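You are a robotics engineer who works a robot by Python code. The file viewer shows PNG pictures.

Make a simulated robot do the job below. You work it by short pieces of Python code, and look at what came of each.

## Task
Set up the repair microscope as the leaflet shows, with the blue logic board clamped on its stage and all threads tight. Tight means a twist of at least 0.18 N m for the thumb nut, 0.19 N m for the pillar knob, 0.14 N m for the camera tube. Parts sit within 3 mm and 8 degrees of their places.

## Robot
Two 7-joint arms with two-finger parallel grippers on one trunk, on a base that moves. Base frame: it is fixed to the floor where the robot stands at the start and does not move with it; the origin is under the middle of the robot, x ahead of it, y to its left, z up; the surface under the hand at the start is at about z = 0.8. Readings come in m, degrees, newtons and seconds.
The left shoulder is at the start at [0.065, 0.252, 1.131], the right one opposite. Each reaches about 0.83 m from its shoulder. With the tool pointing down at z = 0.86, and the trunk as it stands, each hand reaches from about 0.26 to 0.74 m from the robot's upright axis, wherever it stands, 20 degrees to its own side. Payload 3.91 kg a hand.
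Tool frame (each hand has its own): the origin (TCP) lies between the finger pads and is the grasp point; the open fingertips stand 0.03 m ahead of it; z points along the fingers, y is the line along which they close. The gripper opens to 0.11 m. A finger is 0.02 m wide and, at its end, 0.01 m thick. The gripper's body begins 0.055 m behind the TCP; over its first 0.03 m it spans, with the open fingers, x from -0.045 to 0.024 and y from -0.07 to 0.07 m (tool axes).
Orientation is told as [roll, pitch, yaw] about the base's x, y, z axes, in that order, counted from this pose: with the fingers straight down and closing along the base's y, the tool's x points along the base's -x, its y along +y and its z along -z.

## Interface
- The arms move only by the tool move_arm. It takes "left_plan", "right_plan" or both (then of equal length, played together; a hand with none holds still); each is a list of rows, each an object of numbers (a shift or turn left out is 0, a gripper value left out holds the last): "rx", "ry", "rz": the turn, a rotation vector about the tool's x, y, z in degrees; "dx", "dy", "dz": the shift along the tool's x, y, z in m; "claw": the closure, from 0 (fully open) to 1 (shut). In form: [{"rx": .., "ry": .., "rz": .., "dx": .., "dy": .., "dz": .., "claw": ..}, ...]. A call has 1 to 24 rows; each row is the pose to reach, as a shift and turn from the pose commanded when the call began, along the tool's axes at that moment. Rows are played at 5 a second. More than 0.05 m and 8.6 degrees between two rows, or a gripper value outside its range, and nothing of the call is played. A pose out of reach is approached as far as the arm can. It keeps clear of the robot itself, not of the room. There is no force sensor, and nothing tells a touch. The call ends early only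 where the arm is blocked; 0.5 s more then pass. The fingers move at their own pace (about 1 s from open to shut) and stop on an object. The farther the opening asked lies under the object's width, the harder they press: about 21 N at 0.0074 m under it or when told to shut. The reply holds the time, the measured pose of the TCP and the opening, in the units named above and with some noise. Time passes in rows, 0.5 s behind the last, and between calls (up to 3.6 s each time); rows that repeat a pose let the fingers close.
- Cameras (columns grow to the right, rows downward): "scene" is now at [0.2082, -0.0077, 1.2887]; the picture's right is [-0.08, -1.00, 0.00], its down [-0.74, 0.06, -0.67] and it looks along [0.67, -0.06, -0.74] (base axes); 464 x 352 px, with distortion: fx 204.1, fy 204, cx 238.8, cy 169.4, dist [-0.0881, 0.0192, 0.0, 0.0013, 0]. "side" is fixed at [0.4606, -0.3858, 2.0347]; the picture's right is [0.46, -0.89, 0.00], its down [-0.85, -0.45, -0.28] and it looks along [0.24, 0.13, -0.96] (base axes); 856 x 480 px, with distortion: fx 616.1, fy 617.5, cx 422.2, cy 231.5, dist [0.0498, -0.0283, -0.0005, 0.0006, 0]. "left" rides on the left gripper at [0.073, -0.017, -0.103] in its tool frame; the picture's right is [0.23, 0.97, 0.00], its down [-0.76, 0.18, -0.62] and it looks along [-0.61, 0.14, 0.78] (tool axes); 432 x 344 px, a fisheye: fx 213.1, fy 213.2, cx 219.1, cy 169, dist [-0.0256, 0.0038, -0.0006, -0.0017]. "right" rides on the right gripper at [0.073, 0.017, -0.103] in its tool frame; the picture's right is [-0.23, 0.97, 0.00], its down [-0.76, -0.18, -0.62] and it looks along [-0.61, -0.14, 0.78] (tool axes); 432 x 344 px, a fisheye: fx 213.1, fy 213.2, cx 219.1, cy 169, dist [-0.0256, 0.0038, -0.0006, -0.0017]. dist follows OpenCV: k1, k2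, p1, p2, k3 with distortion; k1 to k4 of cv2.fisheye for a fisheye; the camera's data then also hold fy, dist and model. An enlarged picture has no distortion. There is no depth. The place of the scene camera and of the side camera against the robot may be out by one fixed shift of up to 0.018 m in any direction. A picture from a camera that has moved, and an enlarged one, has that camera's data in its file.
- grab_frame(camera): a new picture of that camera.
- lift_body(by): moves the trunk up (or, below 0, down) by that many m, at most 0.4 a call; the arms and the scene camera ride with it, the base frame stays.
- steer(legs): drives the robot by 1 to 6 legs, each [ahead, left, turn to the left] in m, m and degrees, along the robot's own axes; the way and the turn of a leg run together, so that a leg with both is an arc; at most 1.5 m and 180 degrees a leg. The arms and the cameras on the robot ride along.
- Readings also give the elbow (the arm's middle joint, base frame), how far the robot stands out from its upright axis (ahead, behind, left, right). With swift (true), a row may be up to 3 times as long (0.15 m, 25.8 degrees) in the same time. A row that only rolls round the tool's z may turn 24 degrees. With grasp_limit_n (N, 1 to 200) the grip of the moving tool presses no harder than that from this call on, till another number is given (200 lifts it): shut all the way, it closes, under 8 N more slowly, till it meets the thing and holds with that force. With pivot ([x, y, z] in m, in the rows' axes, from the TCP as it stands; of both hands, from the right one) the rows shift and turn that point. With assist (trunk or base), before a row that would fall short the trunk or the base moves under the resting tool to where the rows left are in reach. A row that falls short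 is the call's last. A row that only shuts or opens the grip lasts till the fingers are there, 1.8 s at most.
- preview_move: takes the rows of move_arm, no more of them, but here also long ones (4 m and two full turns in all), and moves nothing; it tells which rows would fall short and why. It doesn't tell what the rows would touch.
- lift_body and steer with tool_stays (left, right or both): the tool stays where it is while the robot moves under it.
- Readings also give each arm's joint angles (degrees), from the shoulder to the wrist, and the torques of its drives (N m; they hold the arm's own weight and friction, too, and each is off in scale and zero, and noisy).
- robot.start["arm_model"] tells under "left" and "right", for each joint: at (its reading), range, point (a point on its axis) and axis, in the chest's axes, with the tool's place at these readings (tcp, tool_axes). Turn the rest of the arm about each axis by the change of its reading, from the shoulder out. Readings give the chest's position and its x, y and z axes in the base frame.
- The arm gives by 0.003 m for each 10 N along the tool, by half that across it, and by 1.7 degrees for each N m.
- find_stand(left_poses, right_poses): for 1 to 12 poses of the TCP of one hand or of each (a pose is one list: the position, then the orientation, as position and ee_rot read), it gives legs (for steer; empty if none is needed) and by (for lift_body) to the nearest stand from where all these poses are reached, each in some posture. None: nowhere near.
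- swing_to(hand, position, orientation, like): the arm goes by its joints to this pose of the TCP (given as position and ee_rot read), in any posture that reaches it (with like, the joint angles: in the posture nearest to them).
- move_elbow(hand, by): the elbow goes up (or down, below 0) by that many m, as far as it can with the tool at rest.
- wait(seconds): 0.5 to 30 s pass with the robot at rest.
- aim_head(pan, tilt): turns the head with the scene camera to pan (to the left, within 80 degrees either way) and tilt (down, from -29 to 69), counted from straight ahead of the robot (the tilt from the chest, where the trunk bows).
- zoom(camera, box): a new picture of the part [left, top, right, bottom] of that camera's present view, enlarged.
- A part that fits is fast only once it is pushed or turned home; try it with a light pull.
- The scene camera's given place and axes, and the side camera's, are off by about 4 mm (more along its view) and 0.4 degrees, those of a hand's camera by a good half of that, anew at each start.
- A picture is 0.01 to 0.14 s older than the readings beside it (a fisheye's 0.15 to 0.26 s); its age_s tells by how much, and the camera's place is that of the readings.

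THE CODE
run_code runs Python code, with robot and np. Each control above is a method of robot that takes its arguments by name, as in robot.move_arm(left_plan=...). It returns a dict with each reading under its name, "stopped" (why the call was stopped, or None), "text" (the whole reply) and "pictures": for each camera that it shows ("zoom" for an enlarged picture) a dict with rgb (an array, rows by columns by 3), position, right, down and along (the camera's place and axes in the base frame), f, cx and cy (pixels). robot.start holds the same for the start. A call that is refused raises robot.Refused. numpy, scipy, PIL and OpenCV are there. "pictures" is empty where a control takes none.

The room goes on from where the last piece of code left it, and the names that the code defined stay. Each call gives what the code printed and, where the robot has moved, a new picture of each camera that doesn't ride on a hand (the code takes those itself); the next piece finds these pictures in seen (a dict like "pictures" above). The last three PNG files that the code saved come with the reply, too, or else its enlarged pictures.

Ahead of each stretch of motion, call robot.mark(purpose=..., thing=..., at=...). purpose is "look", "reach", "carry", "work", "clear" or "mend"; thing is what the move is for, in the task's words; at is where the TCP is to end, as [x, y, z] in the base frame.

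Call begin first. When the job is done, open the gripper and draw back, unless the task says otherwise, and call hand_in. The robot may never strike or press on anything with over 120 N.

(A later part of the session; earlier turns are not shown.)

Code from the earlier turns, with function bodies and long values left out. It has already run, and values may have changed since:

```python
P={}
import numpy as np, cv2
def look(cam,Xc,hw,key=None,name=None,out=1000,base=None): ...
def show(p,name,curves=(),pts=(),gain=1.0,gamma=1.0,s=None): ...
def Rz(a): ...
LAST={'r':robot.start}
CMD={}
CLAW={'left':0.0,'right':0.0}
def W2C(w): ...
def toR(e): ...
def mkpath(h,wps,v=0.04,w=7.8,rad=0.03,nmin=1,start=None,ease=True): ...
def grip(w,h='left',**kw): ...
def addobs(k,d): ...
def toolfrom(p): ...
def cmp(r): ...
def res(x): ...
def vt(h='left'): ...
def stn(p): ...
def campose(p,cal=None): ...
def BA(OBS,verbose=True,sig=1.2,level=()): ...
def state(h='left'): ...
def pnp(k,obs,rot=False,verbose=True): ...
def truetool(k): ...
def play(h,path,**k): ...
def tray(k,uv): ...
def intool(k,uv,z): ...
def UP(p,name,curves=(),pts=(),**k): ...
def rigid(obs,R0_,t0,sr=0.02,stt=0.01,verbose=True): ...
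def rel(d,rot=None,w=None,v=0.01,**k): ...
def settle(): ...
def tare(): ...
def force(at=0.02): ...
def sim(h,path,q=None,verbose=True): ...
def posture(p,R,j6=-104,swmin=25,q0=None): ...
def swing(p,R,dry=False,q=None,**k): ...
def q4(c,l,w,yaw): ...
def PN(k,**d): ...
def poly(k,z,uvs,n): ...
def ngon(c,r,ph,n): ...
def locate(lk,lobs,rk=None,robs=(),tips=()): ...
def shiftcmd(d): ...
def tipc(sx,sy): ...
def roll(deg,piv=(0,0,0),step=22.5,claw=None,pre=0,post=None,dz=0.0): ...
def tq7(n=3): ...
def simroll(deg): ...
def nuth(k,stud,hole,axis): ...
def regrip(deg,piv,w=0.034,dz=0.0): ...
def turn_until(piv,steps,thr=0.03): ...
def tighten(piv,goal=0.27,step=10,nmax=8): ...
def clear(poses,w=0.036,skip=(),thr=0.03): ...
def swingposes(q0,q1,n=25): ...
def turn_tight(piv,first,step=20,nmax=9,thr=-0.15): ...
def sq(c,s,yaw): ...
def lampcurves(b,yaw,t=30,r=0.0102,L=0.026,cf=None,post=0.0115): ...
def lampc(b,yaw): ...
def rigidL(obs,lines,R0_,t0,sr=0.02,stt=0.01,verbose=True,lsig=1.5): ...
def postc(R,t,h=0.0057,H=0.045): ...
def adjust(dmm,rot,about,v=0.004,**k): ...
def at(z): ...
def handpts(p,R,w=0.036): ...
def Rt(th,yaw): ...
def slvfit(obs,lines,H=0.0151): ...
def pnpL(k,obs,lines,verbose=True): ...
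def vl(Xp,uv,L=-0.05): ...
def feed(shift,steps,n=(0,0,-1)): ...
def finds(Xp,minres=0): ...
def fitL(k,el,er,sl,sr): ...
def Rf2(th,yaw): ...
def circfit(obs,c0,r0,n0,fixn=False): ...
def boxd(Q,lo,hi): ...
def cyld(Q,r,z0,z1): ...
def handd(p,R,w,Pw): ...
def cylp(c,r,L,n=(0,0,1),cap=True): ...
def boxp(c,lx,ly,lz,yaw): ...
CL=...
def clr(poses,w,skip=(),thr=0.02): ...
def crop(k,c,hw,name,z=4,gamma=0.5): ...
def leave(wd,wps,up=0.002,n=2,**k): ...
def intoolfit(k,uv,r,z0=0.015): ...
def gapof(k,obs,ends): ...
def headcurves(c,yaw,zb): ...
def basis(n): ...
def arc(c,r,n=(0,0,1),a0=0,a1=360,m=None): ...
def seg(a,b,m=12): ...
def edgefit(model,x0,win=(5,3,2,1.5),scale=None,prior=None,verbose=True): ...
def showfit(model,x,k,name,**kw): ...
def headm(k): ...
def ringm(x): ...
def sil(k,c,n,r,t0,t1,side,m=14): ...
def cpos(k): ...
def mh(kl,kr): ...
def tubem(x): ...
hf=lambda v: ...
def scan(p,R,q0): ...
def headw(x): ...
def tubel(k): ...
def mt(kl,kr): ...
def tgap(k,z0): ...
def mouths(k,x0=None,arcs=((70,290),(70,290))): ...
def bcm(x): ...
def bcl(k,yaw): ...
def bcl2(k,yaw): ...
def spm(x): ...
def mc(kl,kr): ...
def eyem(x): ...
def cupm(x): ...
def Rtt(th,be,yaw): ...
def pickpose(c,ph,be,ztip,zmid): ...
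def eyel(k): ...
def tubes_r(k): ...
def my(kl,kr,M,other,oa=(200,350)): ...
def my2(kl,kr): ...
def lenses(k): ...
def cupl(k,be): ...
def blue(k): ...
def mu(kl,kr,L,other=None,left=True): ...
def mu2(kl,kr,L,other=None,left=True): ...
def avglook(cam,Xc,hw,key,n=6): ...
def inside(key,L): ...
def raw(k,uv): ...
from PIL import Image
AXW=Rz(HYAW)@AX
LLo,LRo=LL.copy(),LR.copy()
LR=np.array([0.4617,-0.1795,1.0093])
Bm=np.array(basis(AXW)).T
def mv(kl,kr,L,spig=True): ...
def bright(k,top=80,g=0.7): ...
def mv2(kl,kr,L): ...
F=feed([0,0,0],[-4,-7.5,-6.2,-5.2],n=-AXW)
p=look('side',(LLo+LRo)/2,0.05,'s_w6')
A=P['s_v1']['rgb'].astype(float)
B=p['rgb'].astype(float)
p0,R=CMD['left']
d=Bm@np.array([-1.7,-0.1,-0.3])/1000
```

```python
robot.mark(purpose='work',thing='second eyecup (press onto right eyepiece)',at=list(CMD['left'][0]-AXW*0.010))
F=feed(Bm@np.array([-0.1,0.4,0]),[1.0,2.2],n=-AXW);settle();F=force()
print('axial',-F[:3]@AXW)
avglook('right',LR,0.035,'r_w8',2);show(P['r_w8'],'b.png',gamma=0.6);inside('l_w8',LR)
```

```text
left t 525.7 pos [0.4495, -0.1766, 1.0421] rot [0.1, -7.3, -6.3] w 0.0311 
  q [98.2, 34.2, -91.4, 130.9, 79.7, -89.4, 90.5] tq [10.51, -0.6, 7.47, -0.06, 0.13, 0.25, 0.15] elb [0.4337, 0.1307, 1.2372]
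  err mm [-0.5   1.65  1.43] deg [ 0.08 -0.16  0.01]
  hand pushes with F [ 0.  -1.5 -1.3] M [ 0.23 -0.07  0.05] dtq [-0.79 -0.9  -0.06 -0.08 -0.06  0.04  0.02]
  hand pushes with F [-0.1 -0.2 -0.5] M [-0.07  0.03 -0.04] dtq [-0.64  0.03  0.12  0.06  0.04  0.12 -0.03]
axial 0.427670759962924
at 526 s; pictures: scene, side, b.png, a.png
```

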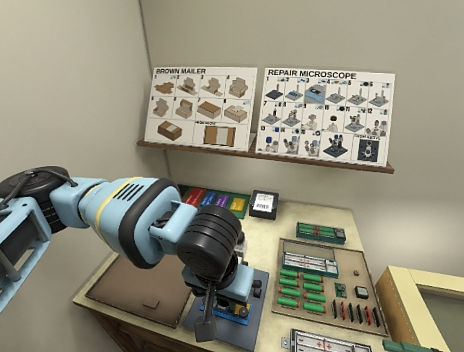

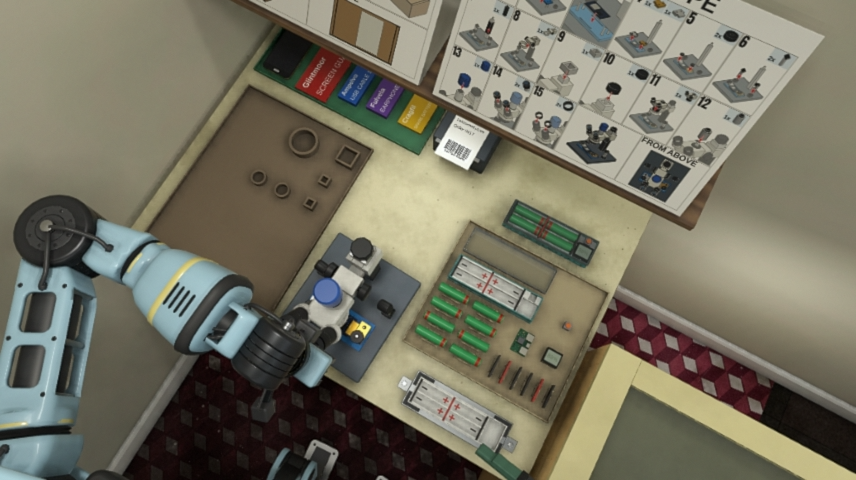

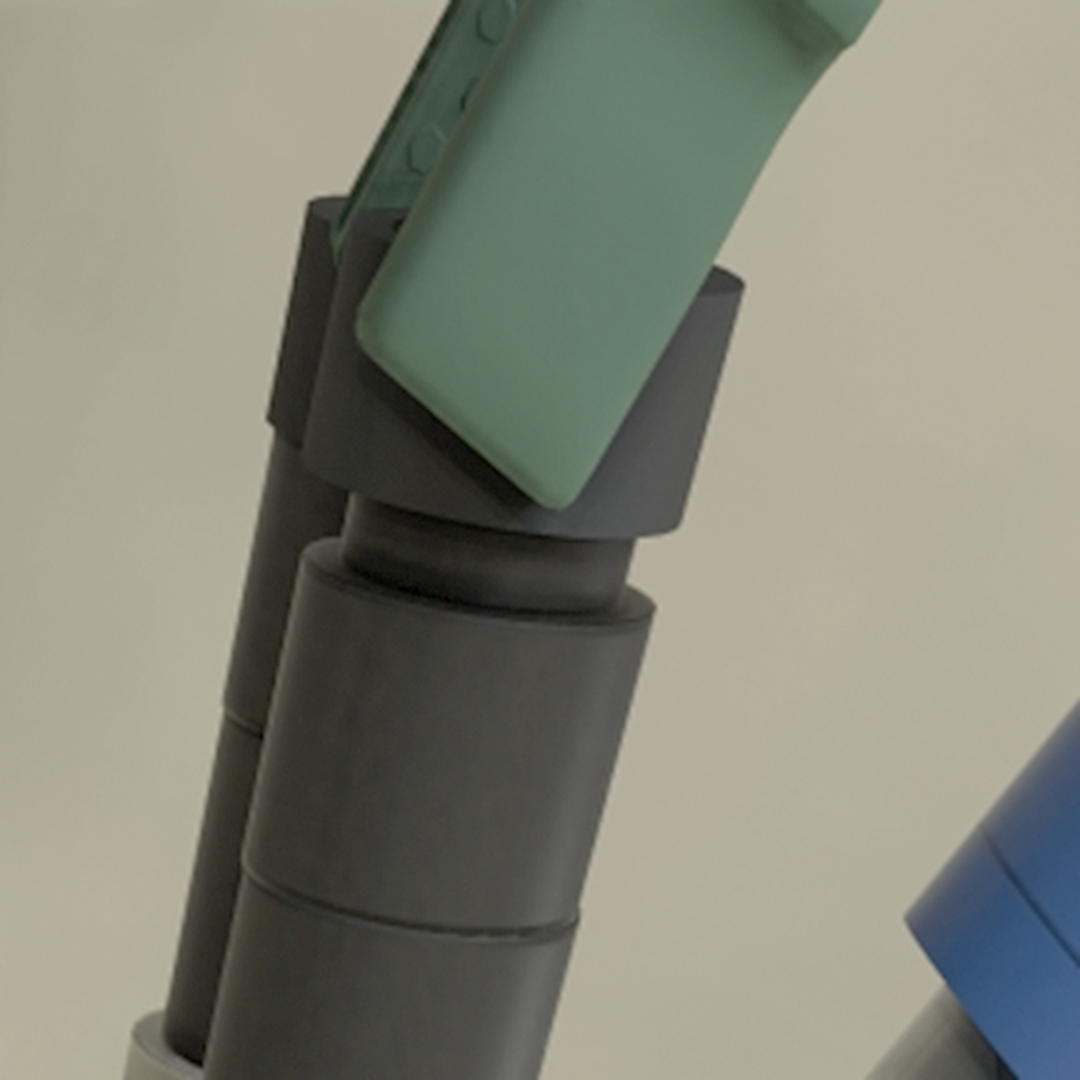

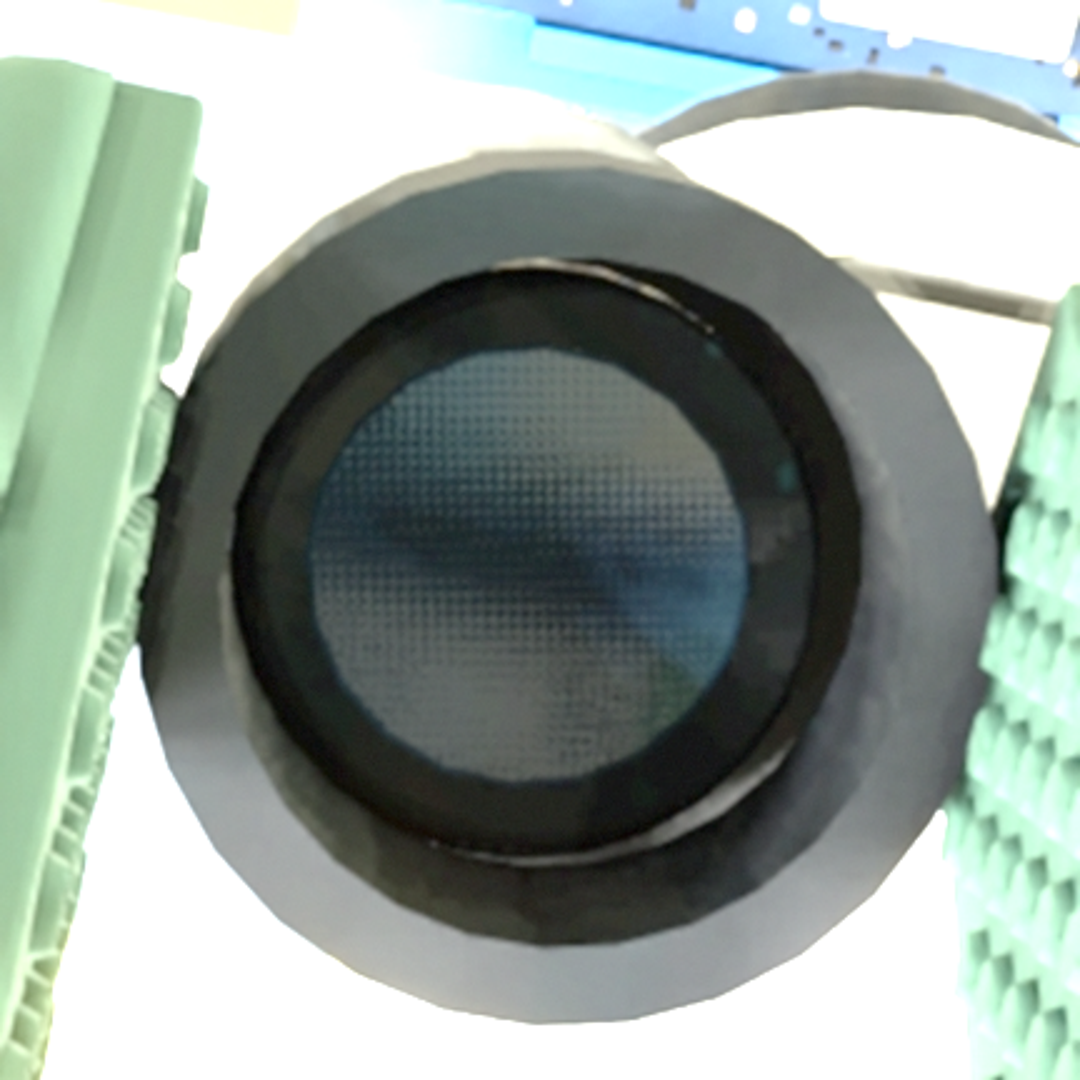

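```python
F=feed(Bm@np.array([0.4,-0.5,0]),[0.4,1.8],n=-AXW)
print('axial',-F[:3]@AXW)
avglook('right',LR,0.035,'r_w9',2);show(P['r_w9'],'b.png',gamma=0.6);inside('l_w9',LR)
```

```text
left t 527.0 pos [0.4514, -0.1771, 1.0414] rot [0.1, -7.2, -6.4] w 0.0311 
  q [98.1, 34.3, -91.5, 130.5, 79.4, -89.3, 90.0] tq [10.52, 0.45, 7.45, -0.02, 0.14, 0.21, 0.12] elb [0.4308, 0.1336, 1.2366]
  err mm [0.18 1.75 2.07] deg [ 0.09 -0.06 -0.09]
  hand pushes with F [ 0.2  0.1 -1.2] M [-0.04 -0.03 -0.01] dtq [-0.78  0.15 -0.08 -0.04 -0.05  0.   -0.01]
axial 1.0989147026123074
at 527 s; pictures: scene, side, b.png, a.png
```

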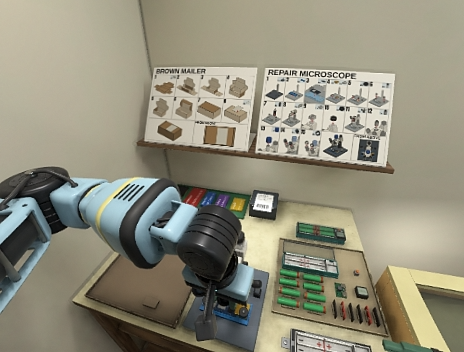

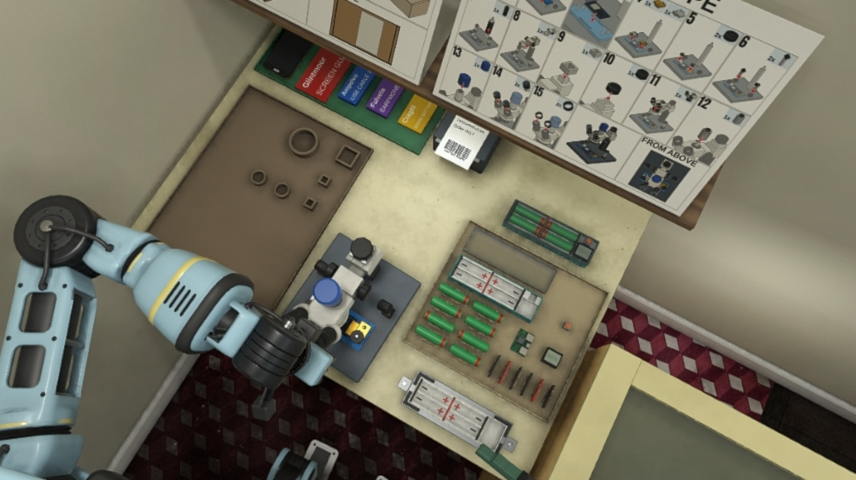

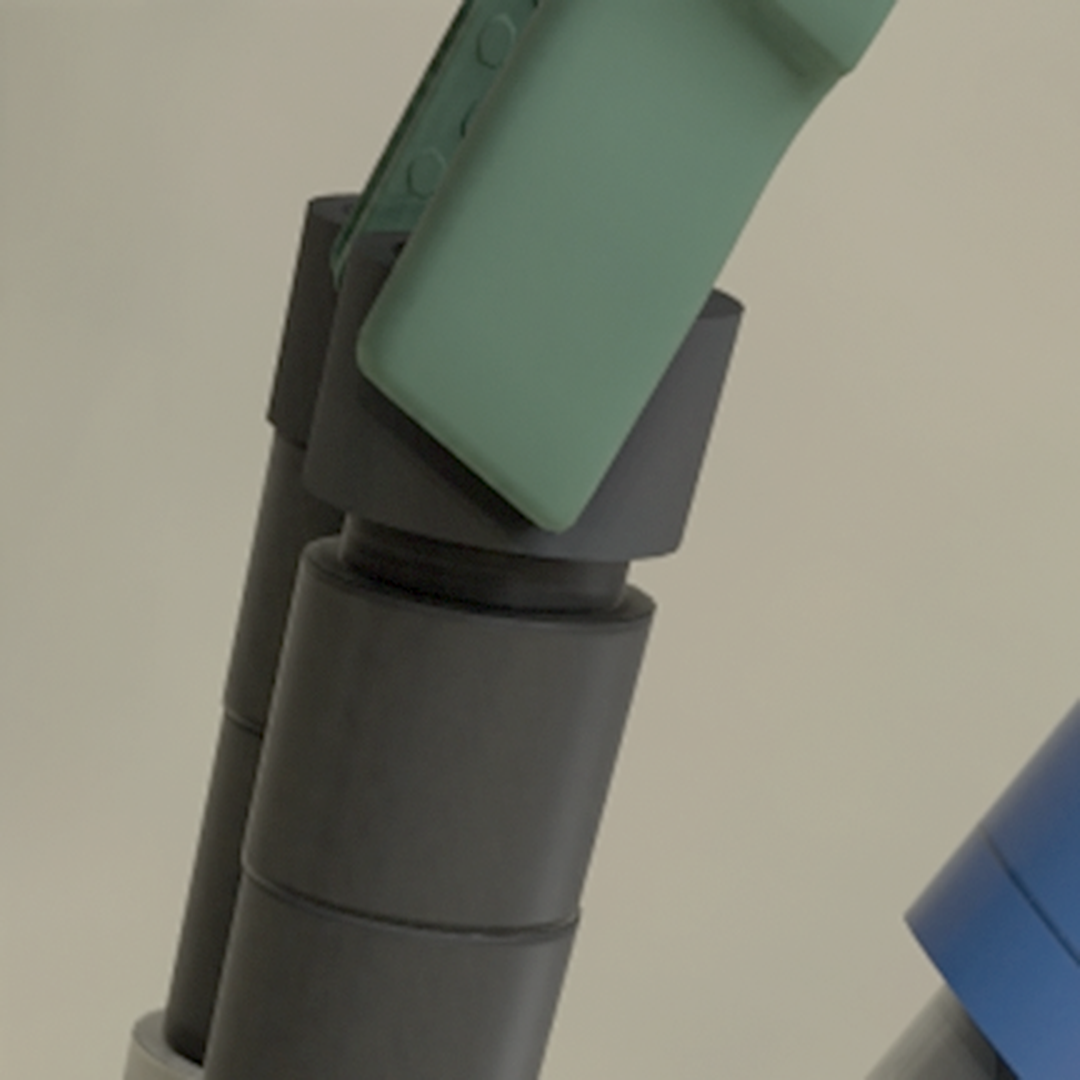

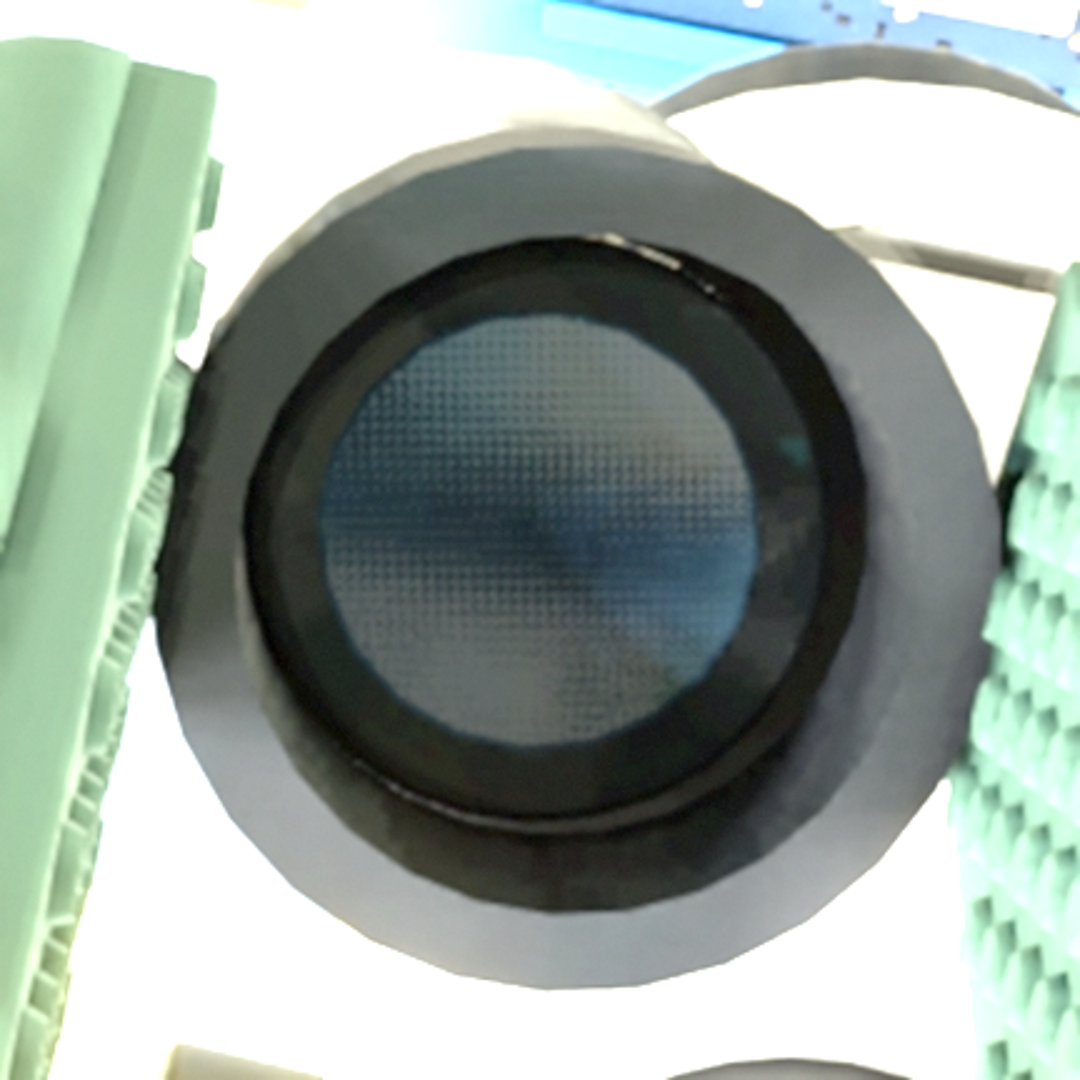

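```python
F=feed(Bm@np.array([0.1,-0.5,0]),[1.8,3.6,5.4,7,8.2,8.2],n=-AXW)
print('axial',-F[:3]@AXW)
avglook('right',LR,0.035,'r_w10',2);show(P['r_w10'],'b.png',gamma=0.6);print(P['r_w10']['cx'],P['r_w10']['cy'])
p=look('side',(LLo+LRo)/2,0.05,'s_w10')
A=P['s_v1']['rgb'].astype(float);B=p['rgb'].astype(float)
Image.fromarray(np.dstack([A.mean(2),B.mean(2),B.mean(2)]).clip(0,255).astype(np.uint8)).resize((1284,720),Image.BICUBIC).save('a.png')
```

```text
left t 528.3 pos [0.4524, -0.1791, 1.0367] rot [0.1, -7.4, -6.2] w 0.0311 
  q [97.6, 34.1, -91.7, 130.0, 78.8, -89.0, 89.8] tq [9.08, 0.26, 5.11, -1.27, -0.54, 0.1, 0.11] elb [0.432, 0.1321, 1.2319]
  err mm [-2.97  0.7   4.4 ] deg [ 0.07 -0.26  0.11]
  hand pushes with F [  3.7  -1.  -10.1] M [ 0.18 -0.2   0.  ] dtq [-2.22 -0.04 -2.42 -1.29 -0.73 -0.11 -0.02]
axial 10.672065539737263
-218.0 1578.1
at 528 s; pictures: scene, side, b.png, a.png
```

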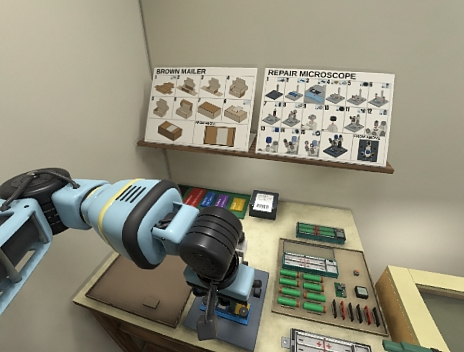

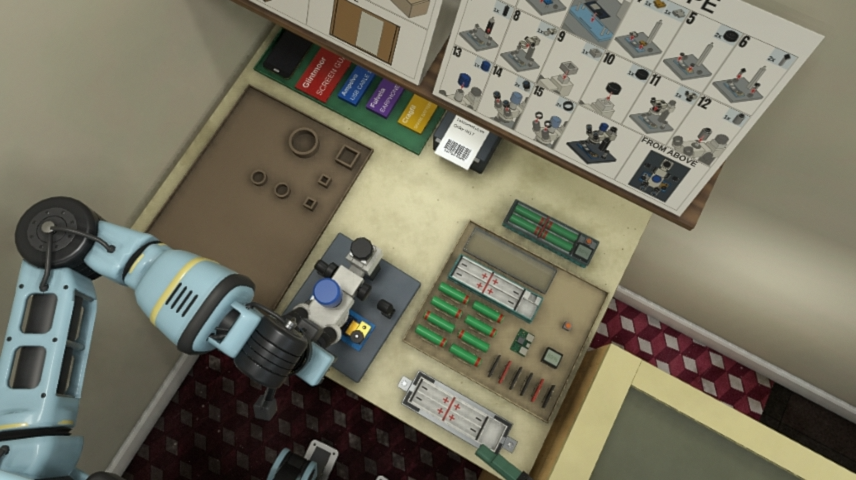

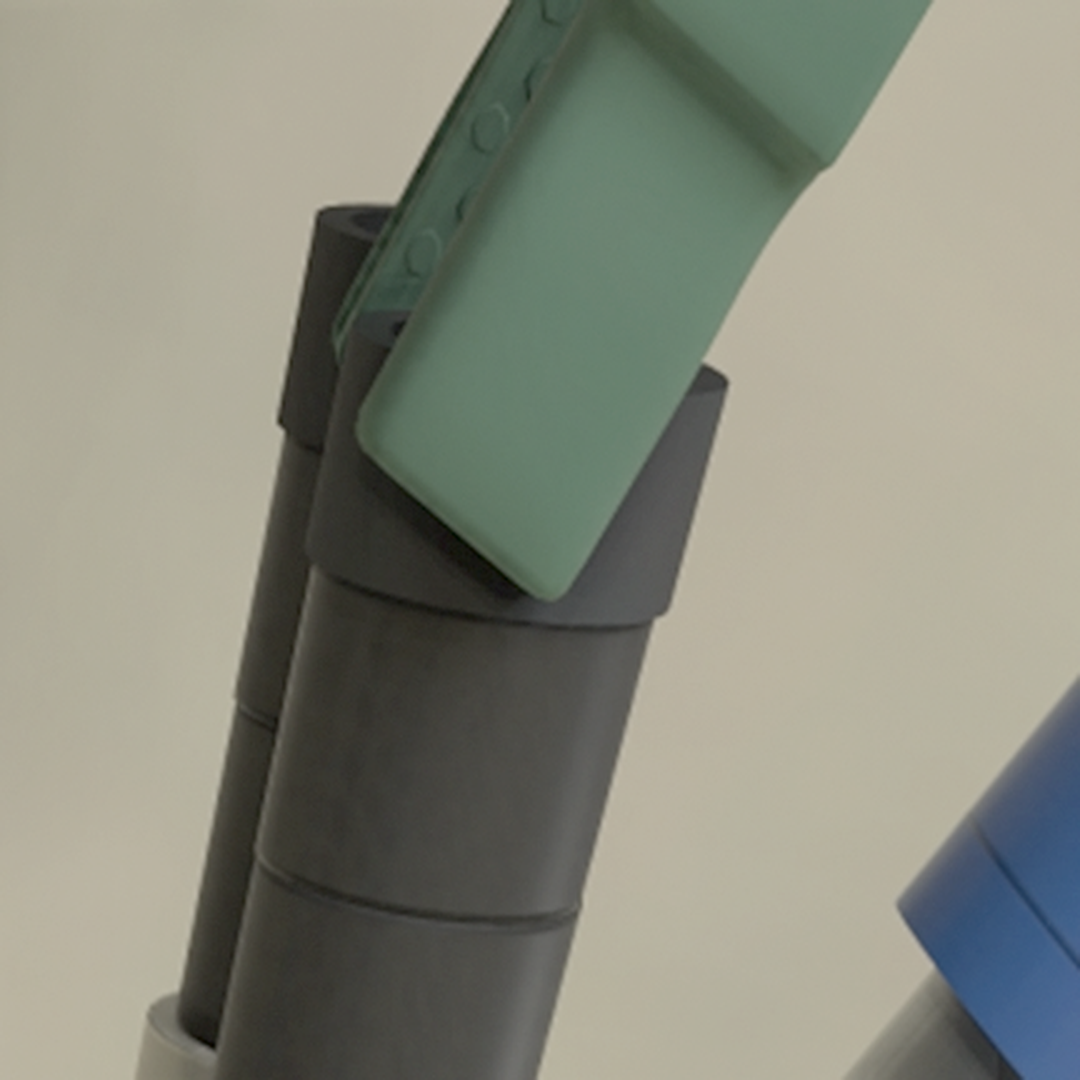

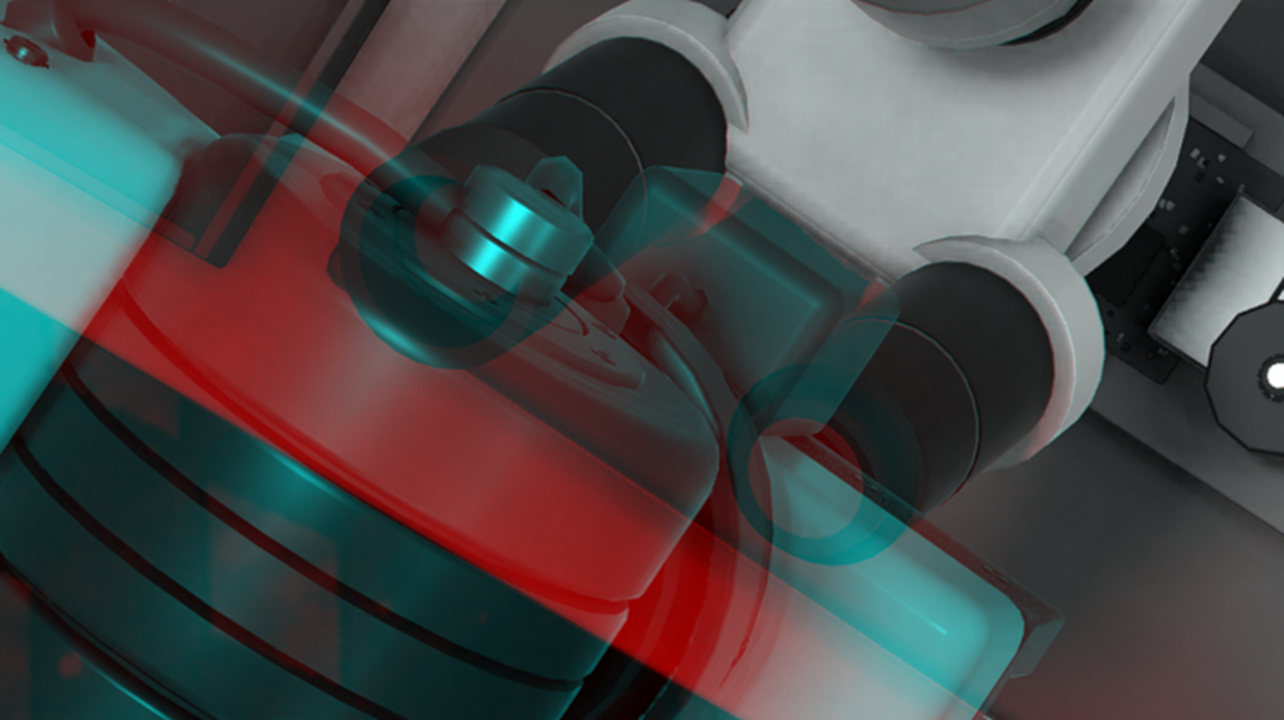

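```python
F=feed([0,0,0],[2,3.6,3.6],n=-AXW);print('axial',-F[:3]@AXW)
robot.mark(purpose='work',thing='second eyecup (light pull to check)',at=list(CMD['left'][0]+AXW*0.0135))
F=feed([0,0,0],[-4,-8,-11,-13.5,-13.5],n=-AXW);print('axial',-F[:3]@AXW)
avglook('right',LR,0.035,'r_w11',2);show(P['r_w11'],'b.png',gamma=0.6);print(P['r_w11']['cx'],P['r_w11']['cy'])
p=look('side',(LLo+LRo)/2,0.05,'s_w11')
A=P['s_v1']['rgb'].astype(float);B=p['rgb'].astype(float)
Image.fromarray(np.dstack([A.mean(2),B.mean(2),B.mean(2)]).clip(0,255).astype(np.uint8)).resize((1284,720),Image.BICUBIC).save('a.png')
```

```text
left t 529.0 pos [0.452, -0.1786, 1.0357] rot [0.1, -7.3, -6.2] w 0.0312 
  q [97.4, 34.0, -91.8, 129.6, 78.8, -89.0, 89.5] tq [7.76, 0.66, 4.0, -2.7, -1.11, 0.36, 0.03] elb [0.4332, 0.1328, 1.2298]
  err mm [-5.16  1.4   6.51] deg [ 0.08 -0.16  0.11]
  hand pushes with F [  8.   -2.1 -16.5] M [ 0.11 -0.04 -0.09] dtq [-3.54  0.36 -3.53 -2.72 -1.3   0.15 -0.1 ]
axial 18.402633466869652
left t 530.1 pos [0.4501, -0.1766, 1.0416] rot [0.1, -7.4, -6.2] w 0.0311 
  q [97.9, 34.3, -91.1, 130.8, 79.5, -89.5, 90.3] tq [10.62, 0.68, 7.68, -0.06, 0.3, 0.11, 0.12] elb [0.4315, 0.1318, 1.2339]
  err mm [-0.35  2.65  0.72] deg [ 0.07 -0.26  0.11]
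  hand pushes with F [0.1 0.8 0. ] M [-0.06  0.11 -0.02] dtq [-0.68  0.38  0.15 -0.08  0.11 -0.1  -0.01]
axial -0.006097577326891699
-242.7 1664.5
at 530 s; pictures: scene, side, b.png, a.png
```

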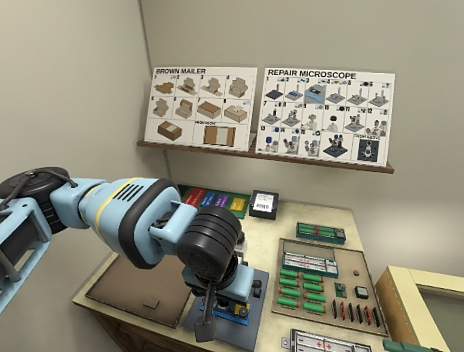

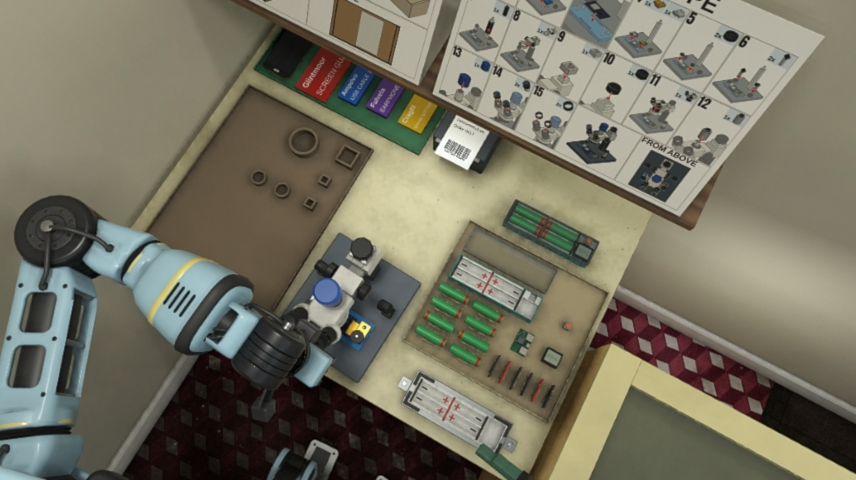

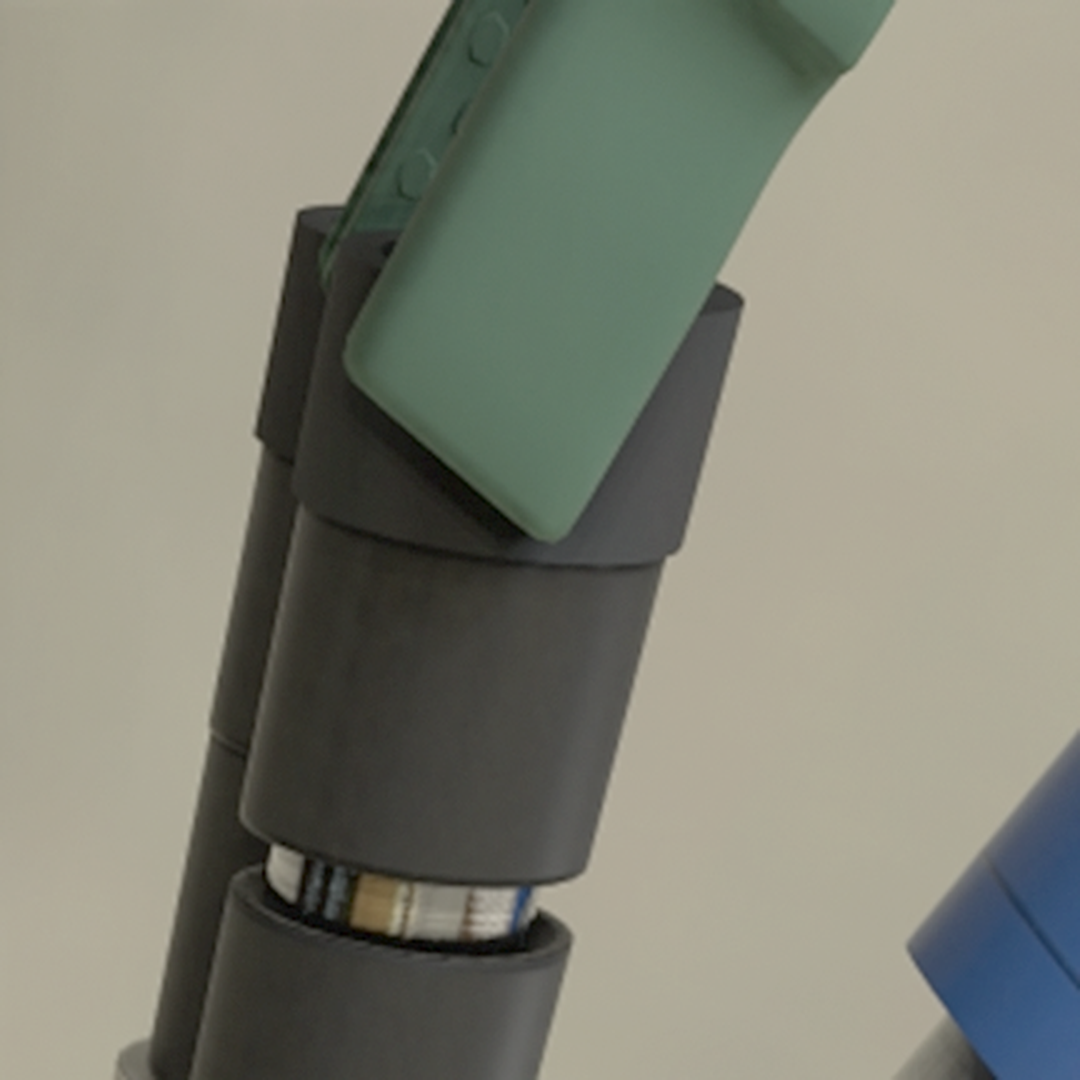

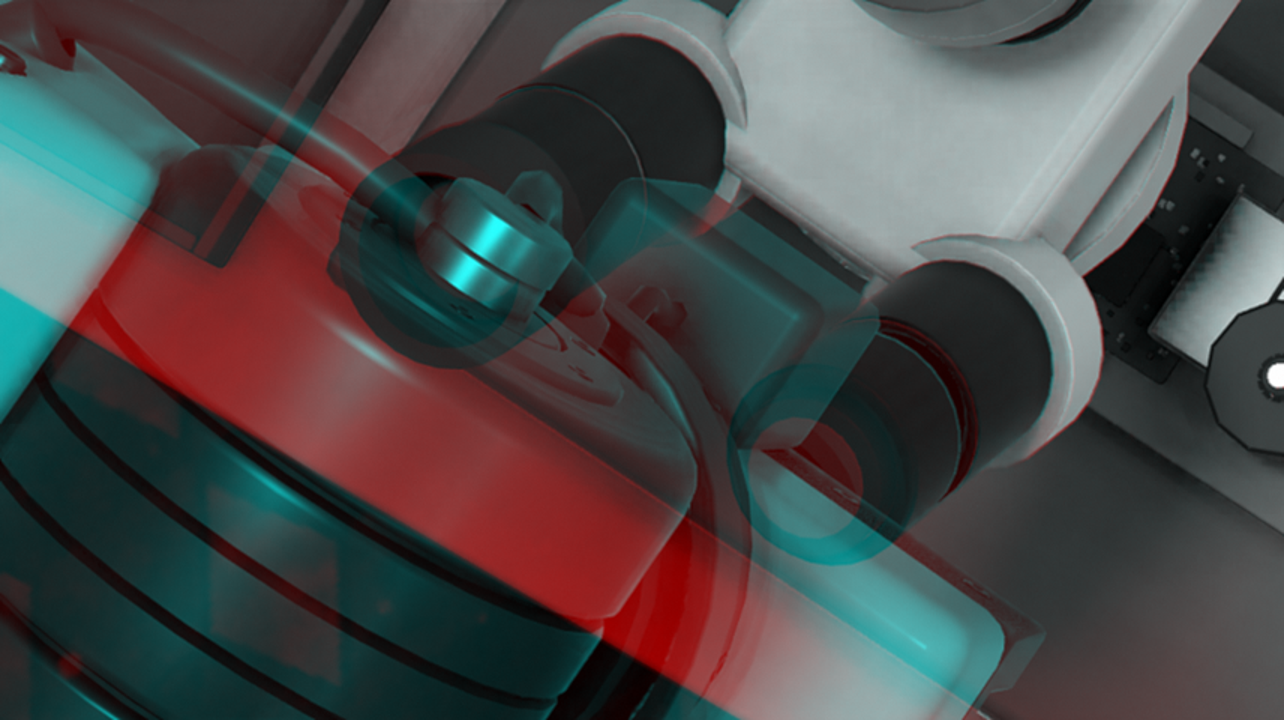

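```python
import cv2
def headmove(k,ref='s_v1'):
    A=P[ref]['rgb'].astype(np.float32).mean(2);B=P[k]['rgb'].astype(np.float32).mean(2)
    s=1284/A.shape[1]
    mk=np.zeros(A.shape,np.uint8)
    cv2.fillPoly(mk,[(np.array([(560,70),(560,5),(1200,5),(1180,60),(1075,250),(1110,330),(1075,400),(1020,400),(990,300),(900,255),(760,150),(660,110)])/s).astype(np.int32)],255)
    W=np.eye(2,3,dtype=np.float32)
    cc,W=cv2.findTransformECC(B,A,W,cv2.MOTION_EUCLIDEAN,(3,200,1e-6),mk,5)
    W=cv2.invertAffineTransform(W)
    ang=np.degrees(np.arctan2(W[1,0],W[0,0]))
    f=lambda u:((W@np.r_[np.array(u)/s,1])*s-u)
    print('ecc',round(cc,4),'turn ccw',round(-ang,2),'px at L collar',f((650,60)).round(1),'R collar',f((1000,300)).round(1),'centre',f((950,100)).round(1))
    return -ang
a=headmove('s_w11')
p0,R=CMD['left']
def rot(fr,dep,extra):
    Q=Rz(2.0*fr);c=np.array([0.5254,-0.156,0]);
    return (c+Q@(p0-c)-(Q@AXW)*dep/1000+Bm[:,1]*extra/1000,Q@R,CLAW['left'])
path=[rot(0.35,1.5,-0.5),rot(0.7,3.0,-0.9),rot(1,4.5,-1.0),rot(1,6.2,-1.0),rot(1,7.2,-1.0)]
robot.mark(purpose='work',thing='right eyepiece with its eyecup (slide home, head square)',at=list(path[-1][0]))
play('left',path);F=force();print('axial',-F[:3]@AXW)
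avglook('right',LR,0.035,'r_w12',2);show(P['r_w12'],'b.png',gamma=0.6)
p=look('side',(LLo+LRo)/2,0.05,'s_w12');headmove('s_w12')
A=P['s_v1']['rgb'].astype(float);B=p['rgb'].astype(float)
Image.fromarray(np.dstack([A.mean(2),B.mean(2),B.mean(2)]).clip(0,255).astype(np.uint8)).resize((1284,720),Image.BICUBIC).save('a.png')
```

```text
ecc 0.9993 turn ccw -0.24 px at L collar [-0.5 -2.7] R collar [-1.5 -1.3] centre [-0.7 -1.5]
left t 531.3 pos [0.4531, -0.1819, 1.0381] rot [0.1, -7.2, -4.5] w 0.0311 
  q [98.1, 33.3, -92.2, 129.6, 79.1, -88.8, 91.9] tq [9.7, -0.52, 5.78, -0.65, -0.25, 0.51, 0.15] elb [0.4358, 0.1278, 1.2327]
  err mm [-1.77  1.22  3.41] deg [ 0.1  -0.06 -0.19]
  hand pushes with F [ 2.  -2.6 -7.7] M [ 0.17 -0.18  0.04] dtq [-1.6  -0.82 -1.75 -0.67 -0.44  0.3   0.02]
axial 7.77544937410267
ecc 0.9973 turn ccw 1.46 px at L collar [3.4 9.6] R collar [9.4 0.6] centre [4.3 1.9]
at 531 s; pictures: scene, side, b.png, a.png
```

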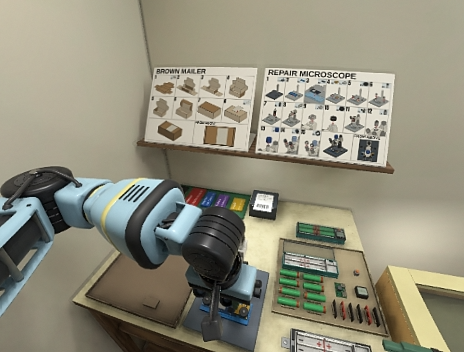

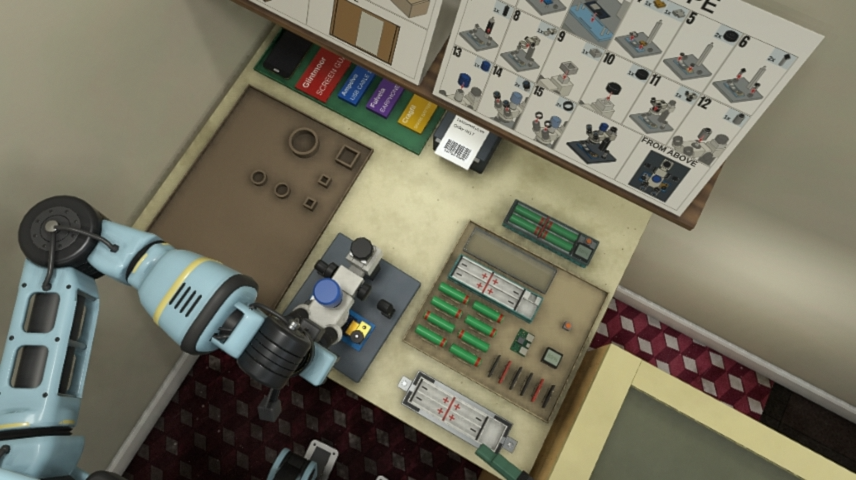

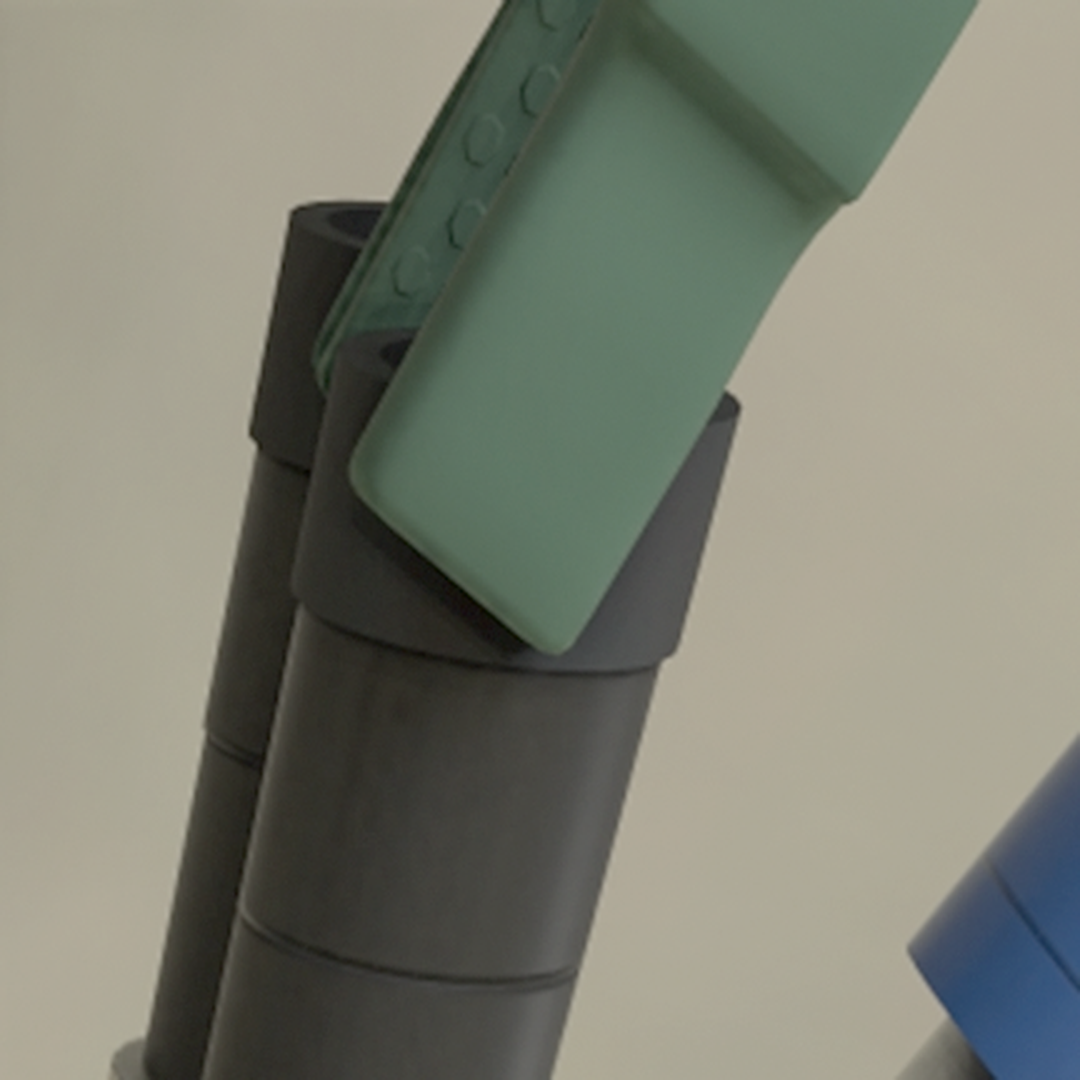

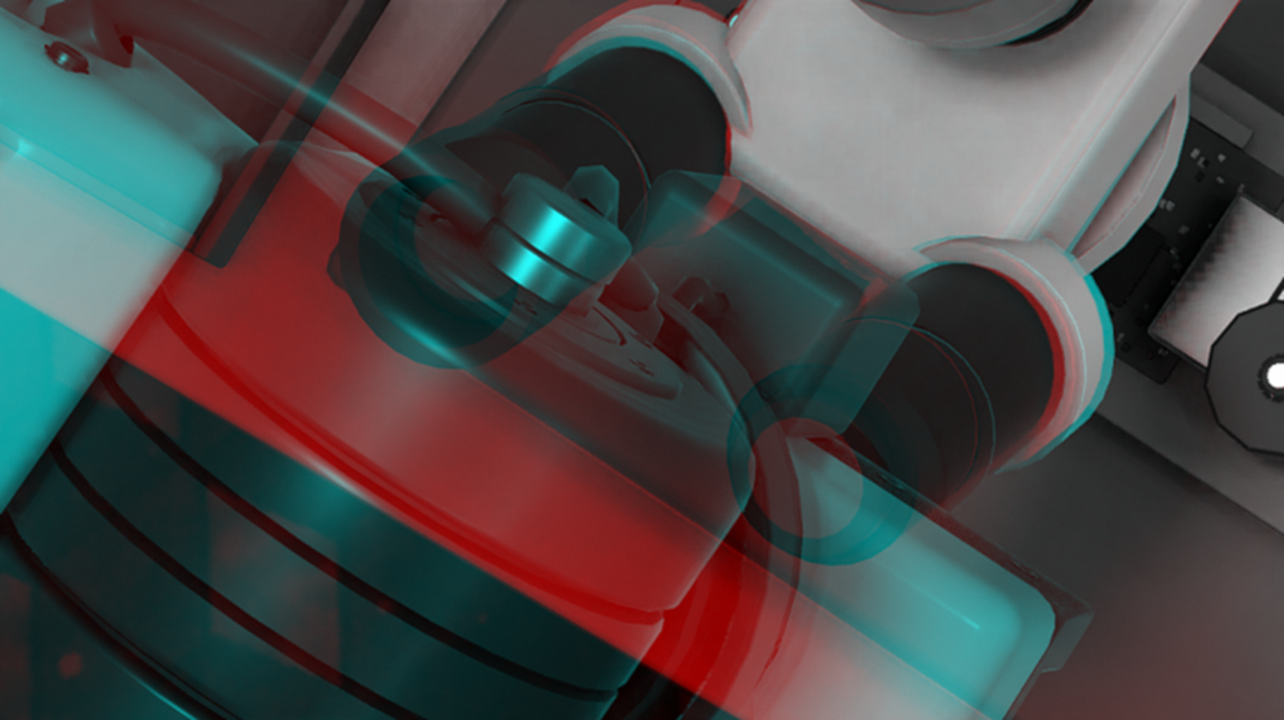

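```python
pc,R=CMD['left'];p0=pc+AXW*0.0034
CL['cup2']=cylp(LR+[0.0006,-0.0016,0]+AXW*0.0068,0.0159,0.0136,AXW)
end=np.array([0.405,-0.035,1.135])
wps=[(p0+[-0.008,0,0.02],R,0.045,0.025),(p0+[-0.018,0.003,0.06],R,0.06),(end,Rt(7,-5),0.11)]
path=[(pc+AXW*0.002,R,CLAW['left']),(p0,R,CLAW['left']),(p0,R,W2C(0.045)),(p0,R,W2C(0.045))]+mkpath('left',wps,start=(p0,R),rad=0.012)
sim('left',path);o=clr(path[2:],None)
for q in path: print(q[0].round(4),round((1-q[2])*0.11,4))
```

```text
sim left rows 11 err 0.0012 elbow ymax 0.261 zmin 1.235 end [0.302 0.261 1.275] q [107.  65. -79. 144.  99. -96.  74.] j6 -96..-89 j7 74..94 j2min 33
clr {'eyeL': (4.6, 'finger', 1), 'eyeR': (15.5, 'finger', 1), 'cup1': (15.2, 'finger', 1), 'cup2': (4.0, 'finger', 0)}
[ 0.4539 -0.183   1.0364] 0.0
[ 0.4532 -0.1829  1.0376] 0.0
[ 0.4532 -0.1829  1.0376] 0.045
[ 0.4532 -0.1829  1.0376] 0.045
[ 0.4488 -0.1829  1.0485] 0.045
[ 0.4399 -0.1813  1.0789] 0.06
[ 0.431  -0.16    1.1028] 0.11
[ 0.4236 -0.1243  1.112 ] 0.11
[ 0.4162 -0.0886  1.1212] 0.11
[ 0.4087 -0.0529  1.1304] 0.11
[ 0.405 -0.035  1.135] 0.11
at 531 s; pictures: none, as the robot has not moved
```

```python
end=np.array([0.425,-0.15,1.19])
wps=[(p0+[-0.008,0,0.02],R,0.045,0.025),(p0+[-0.016,0.003,0.06],R,0.06),(end,Rt(12,-5),0.11)]
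path=[(pc+AXW*0.002,R,CLAW['left']),(p0,R,CLAW['left']),(p0,R,W2C(0.045)),(p0,R,W2C(0.045))]+mkpath('left',wps,start=(p0,R),rad=0.012)
r=sim('left',path);o=clr(path[2:],None);print(r)
```

```text
sim left rows 10 err 0.0000 elbow ymax 0.157 zmin 1.235 end [0.406 0.157 1.323] q [114.  39. -76. 135. 102. -98.  92.] j6 -98..-89 j7 92..94 j2min 33
clr {'eyeL': (4.6, 'finger', 1), 'eyeR': (15.5, 'finger', 1), 'cup1': (15.2, 'finger', 1), 'cup2': (4.0, 'finger', 0)}
(array([114.3944,  38.8884, -76.3   , 135.0363, 101.7357, -98.3355,  92.3421]), np.float64(6.080941944488118e-16), array([[0.4336, 0.1272, 1.2352],
       [0.4335, 0.1273, 1.2358],
       [0.4335, 0.1273, 1.2358],
       [0.4335, 0.1273, 1.2358],
       [0.4337, 0.1273, 1.2415],
       [0.4332, 0.1283, 1.257 ],
       [0.4294, 0.1329, 1.2768],
       [0.4211, 0.1429, 1.2959],
       [0.4113, 0.1523, 1.3142],
       [0.406 , 0.1568, 1.323 ]]))
at 531 s; pictures: none, as the robot has not moved
```

```python
robot.mark(purpose='clear',thing='second eyecup',at=list(end))
play('left',path)
p=look('side',np.array([0.545,-0.157,0.92]),0.12,'s_f');show(p,'a.png',gamma=0.75)
p=look('right',np.array([0.54,-0.157,0.93]),0.13,'r_f');show(p,'b.png',gamma=0.7)
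p=look('scene',np.array([0.54,-0.157,0.92]),0.15,'sc_f');show(p,'c.png',gamma=0.7)
p=look('side',(LLo+LRo)/2,0.05,'s_f2');headmove('s_f2')
ml=lenses('s_f2');xl=edgefit(ml,np.array([467.3,-121.6,462.3,-181.2]),win=(6,4,3,2,1.5))
print(xl,np.degrees(np.arctan2(-(xl[0]-xl[2]),xl[1]-xl[3])))
```

```text
left t 533.9 pos [0.4256, -0.1476, 1.1925] rot [-0.1, -11.9, -5.0] w 0.1096 
  q [115.2, 39.0, -76.1, 135.1, 102.5, -98.3, 92.4] tq [9.02, -1.3, 6.32, -3.1, 0.05, 0.16, 0.12] elb [0.4074, 0.1552, 1.3251]
  err mm [0.6 2.4 2.5] deg [-0.09  0.11 -0.02]
ecc 0.999 turn ccw 1.35 px at L collar [1.6 7.7] R collar [ 7.1 -0.6] centre [2.5 0.6]
fit [ 467.27 -121.6   462.19 -181.33] rms 0.23 used ['31/51', '34/51']
[ 467.2652 -121.599   462.1941 -181.3254] -4.853113765996804
at 534 s; pictures: scene, side, a.png, b.png, c.png
```

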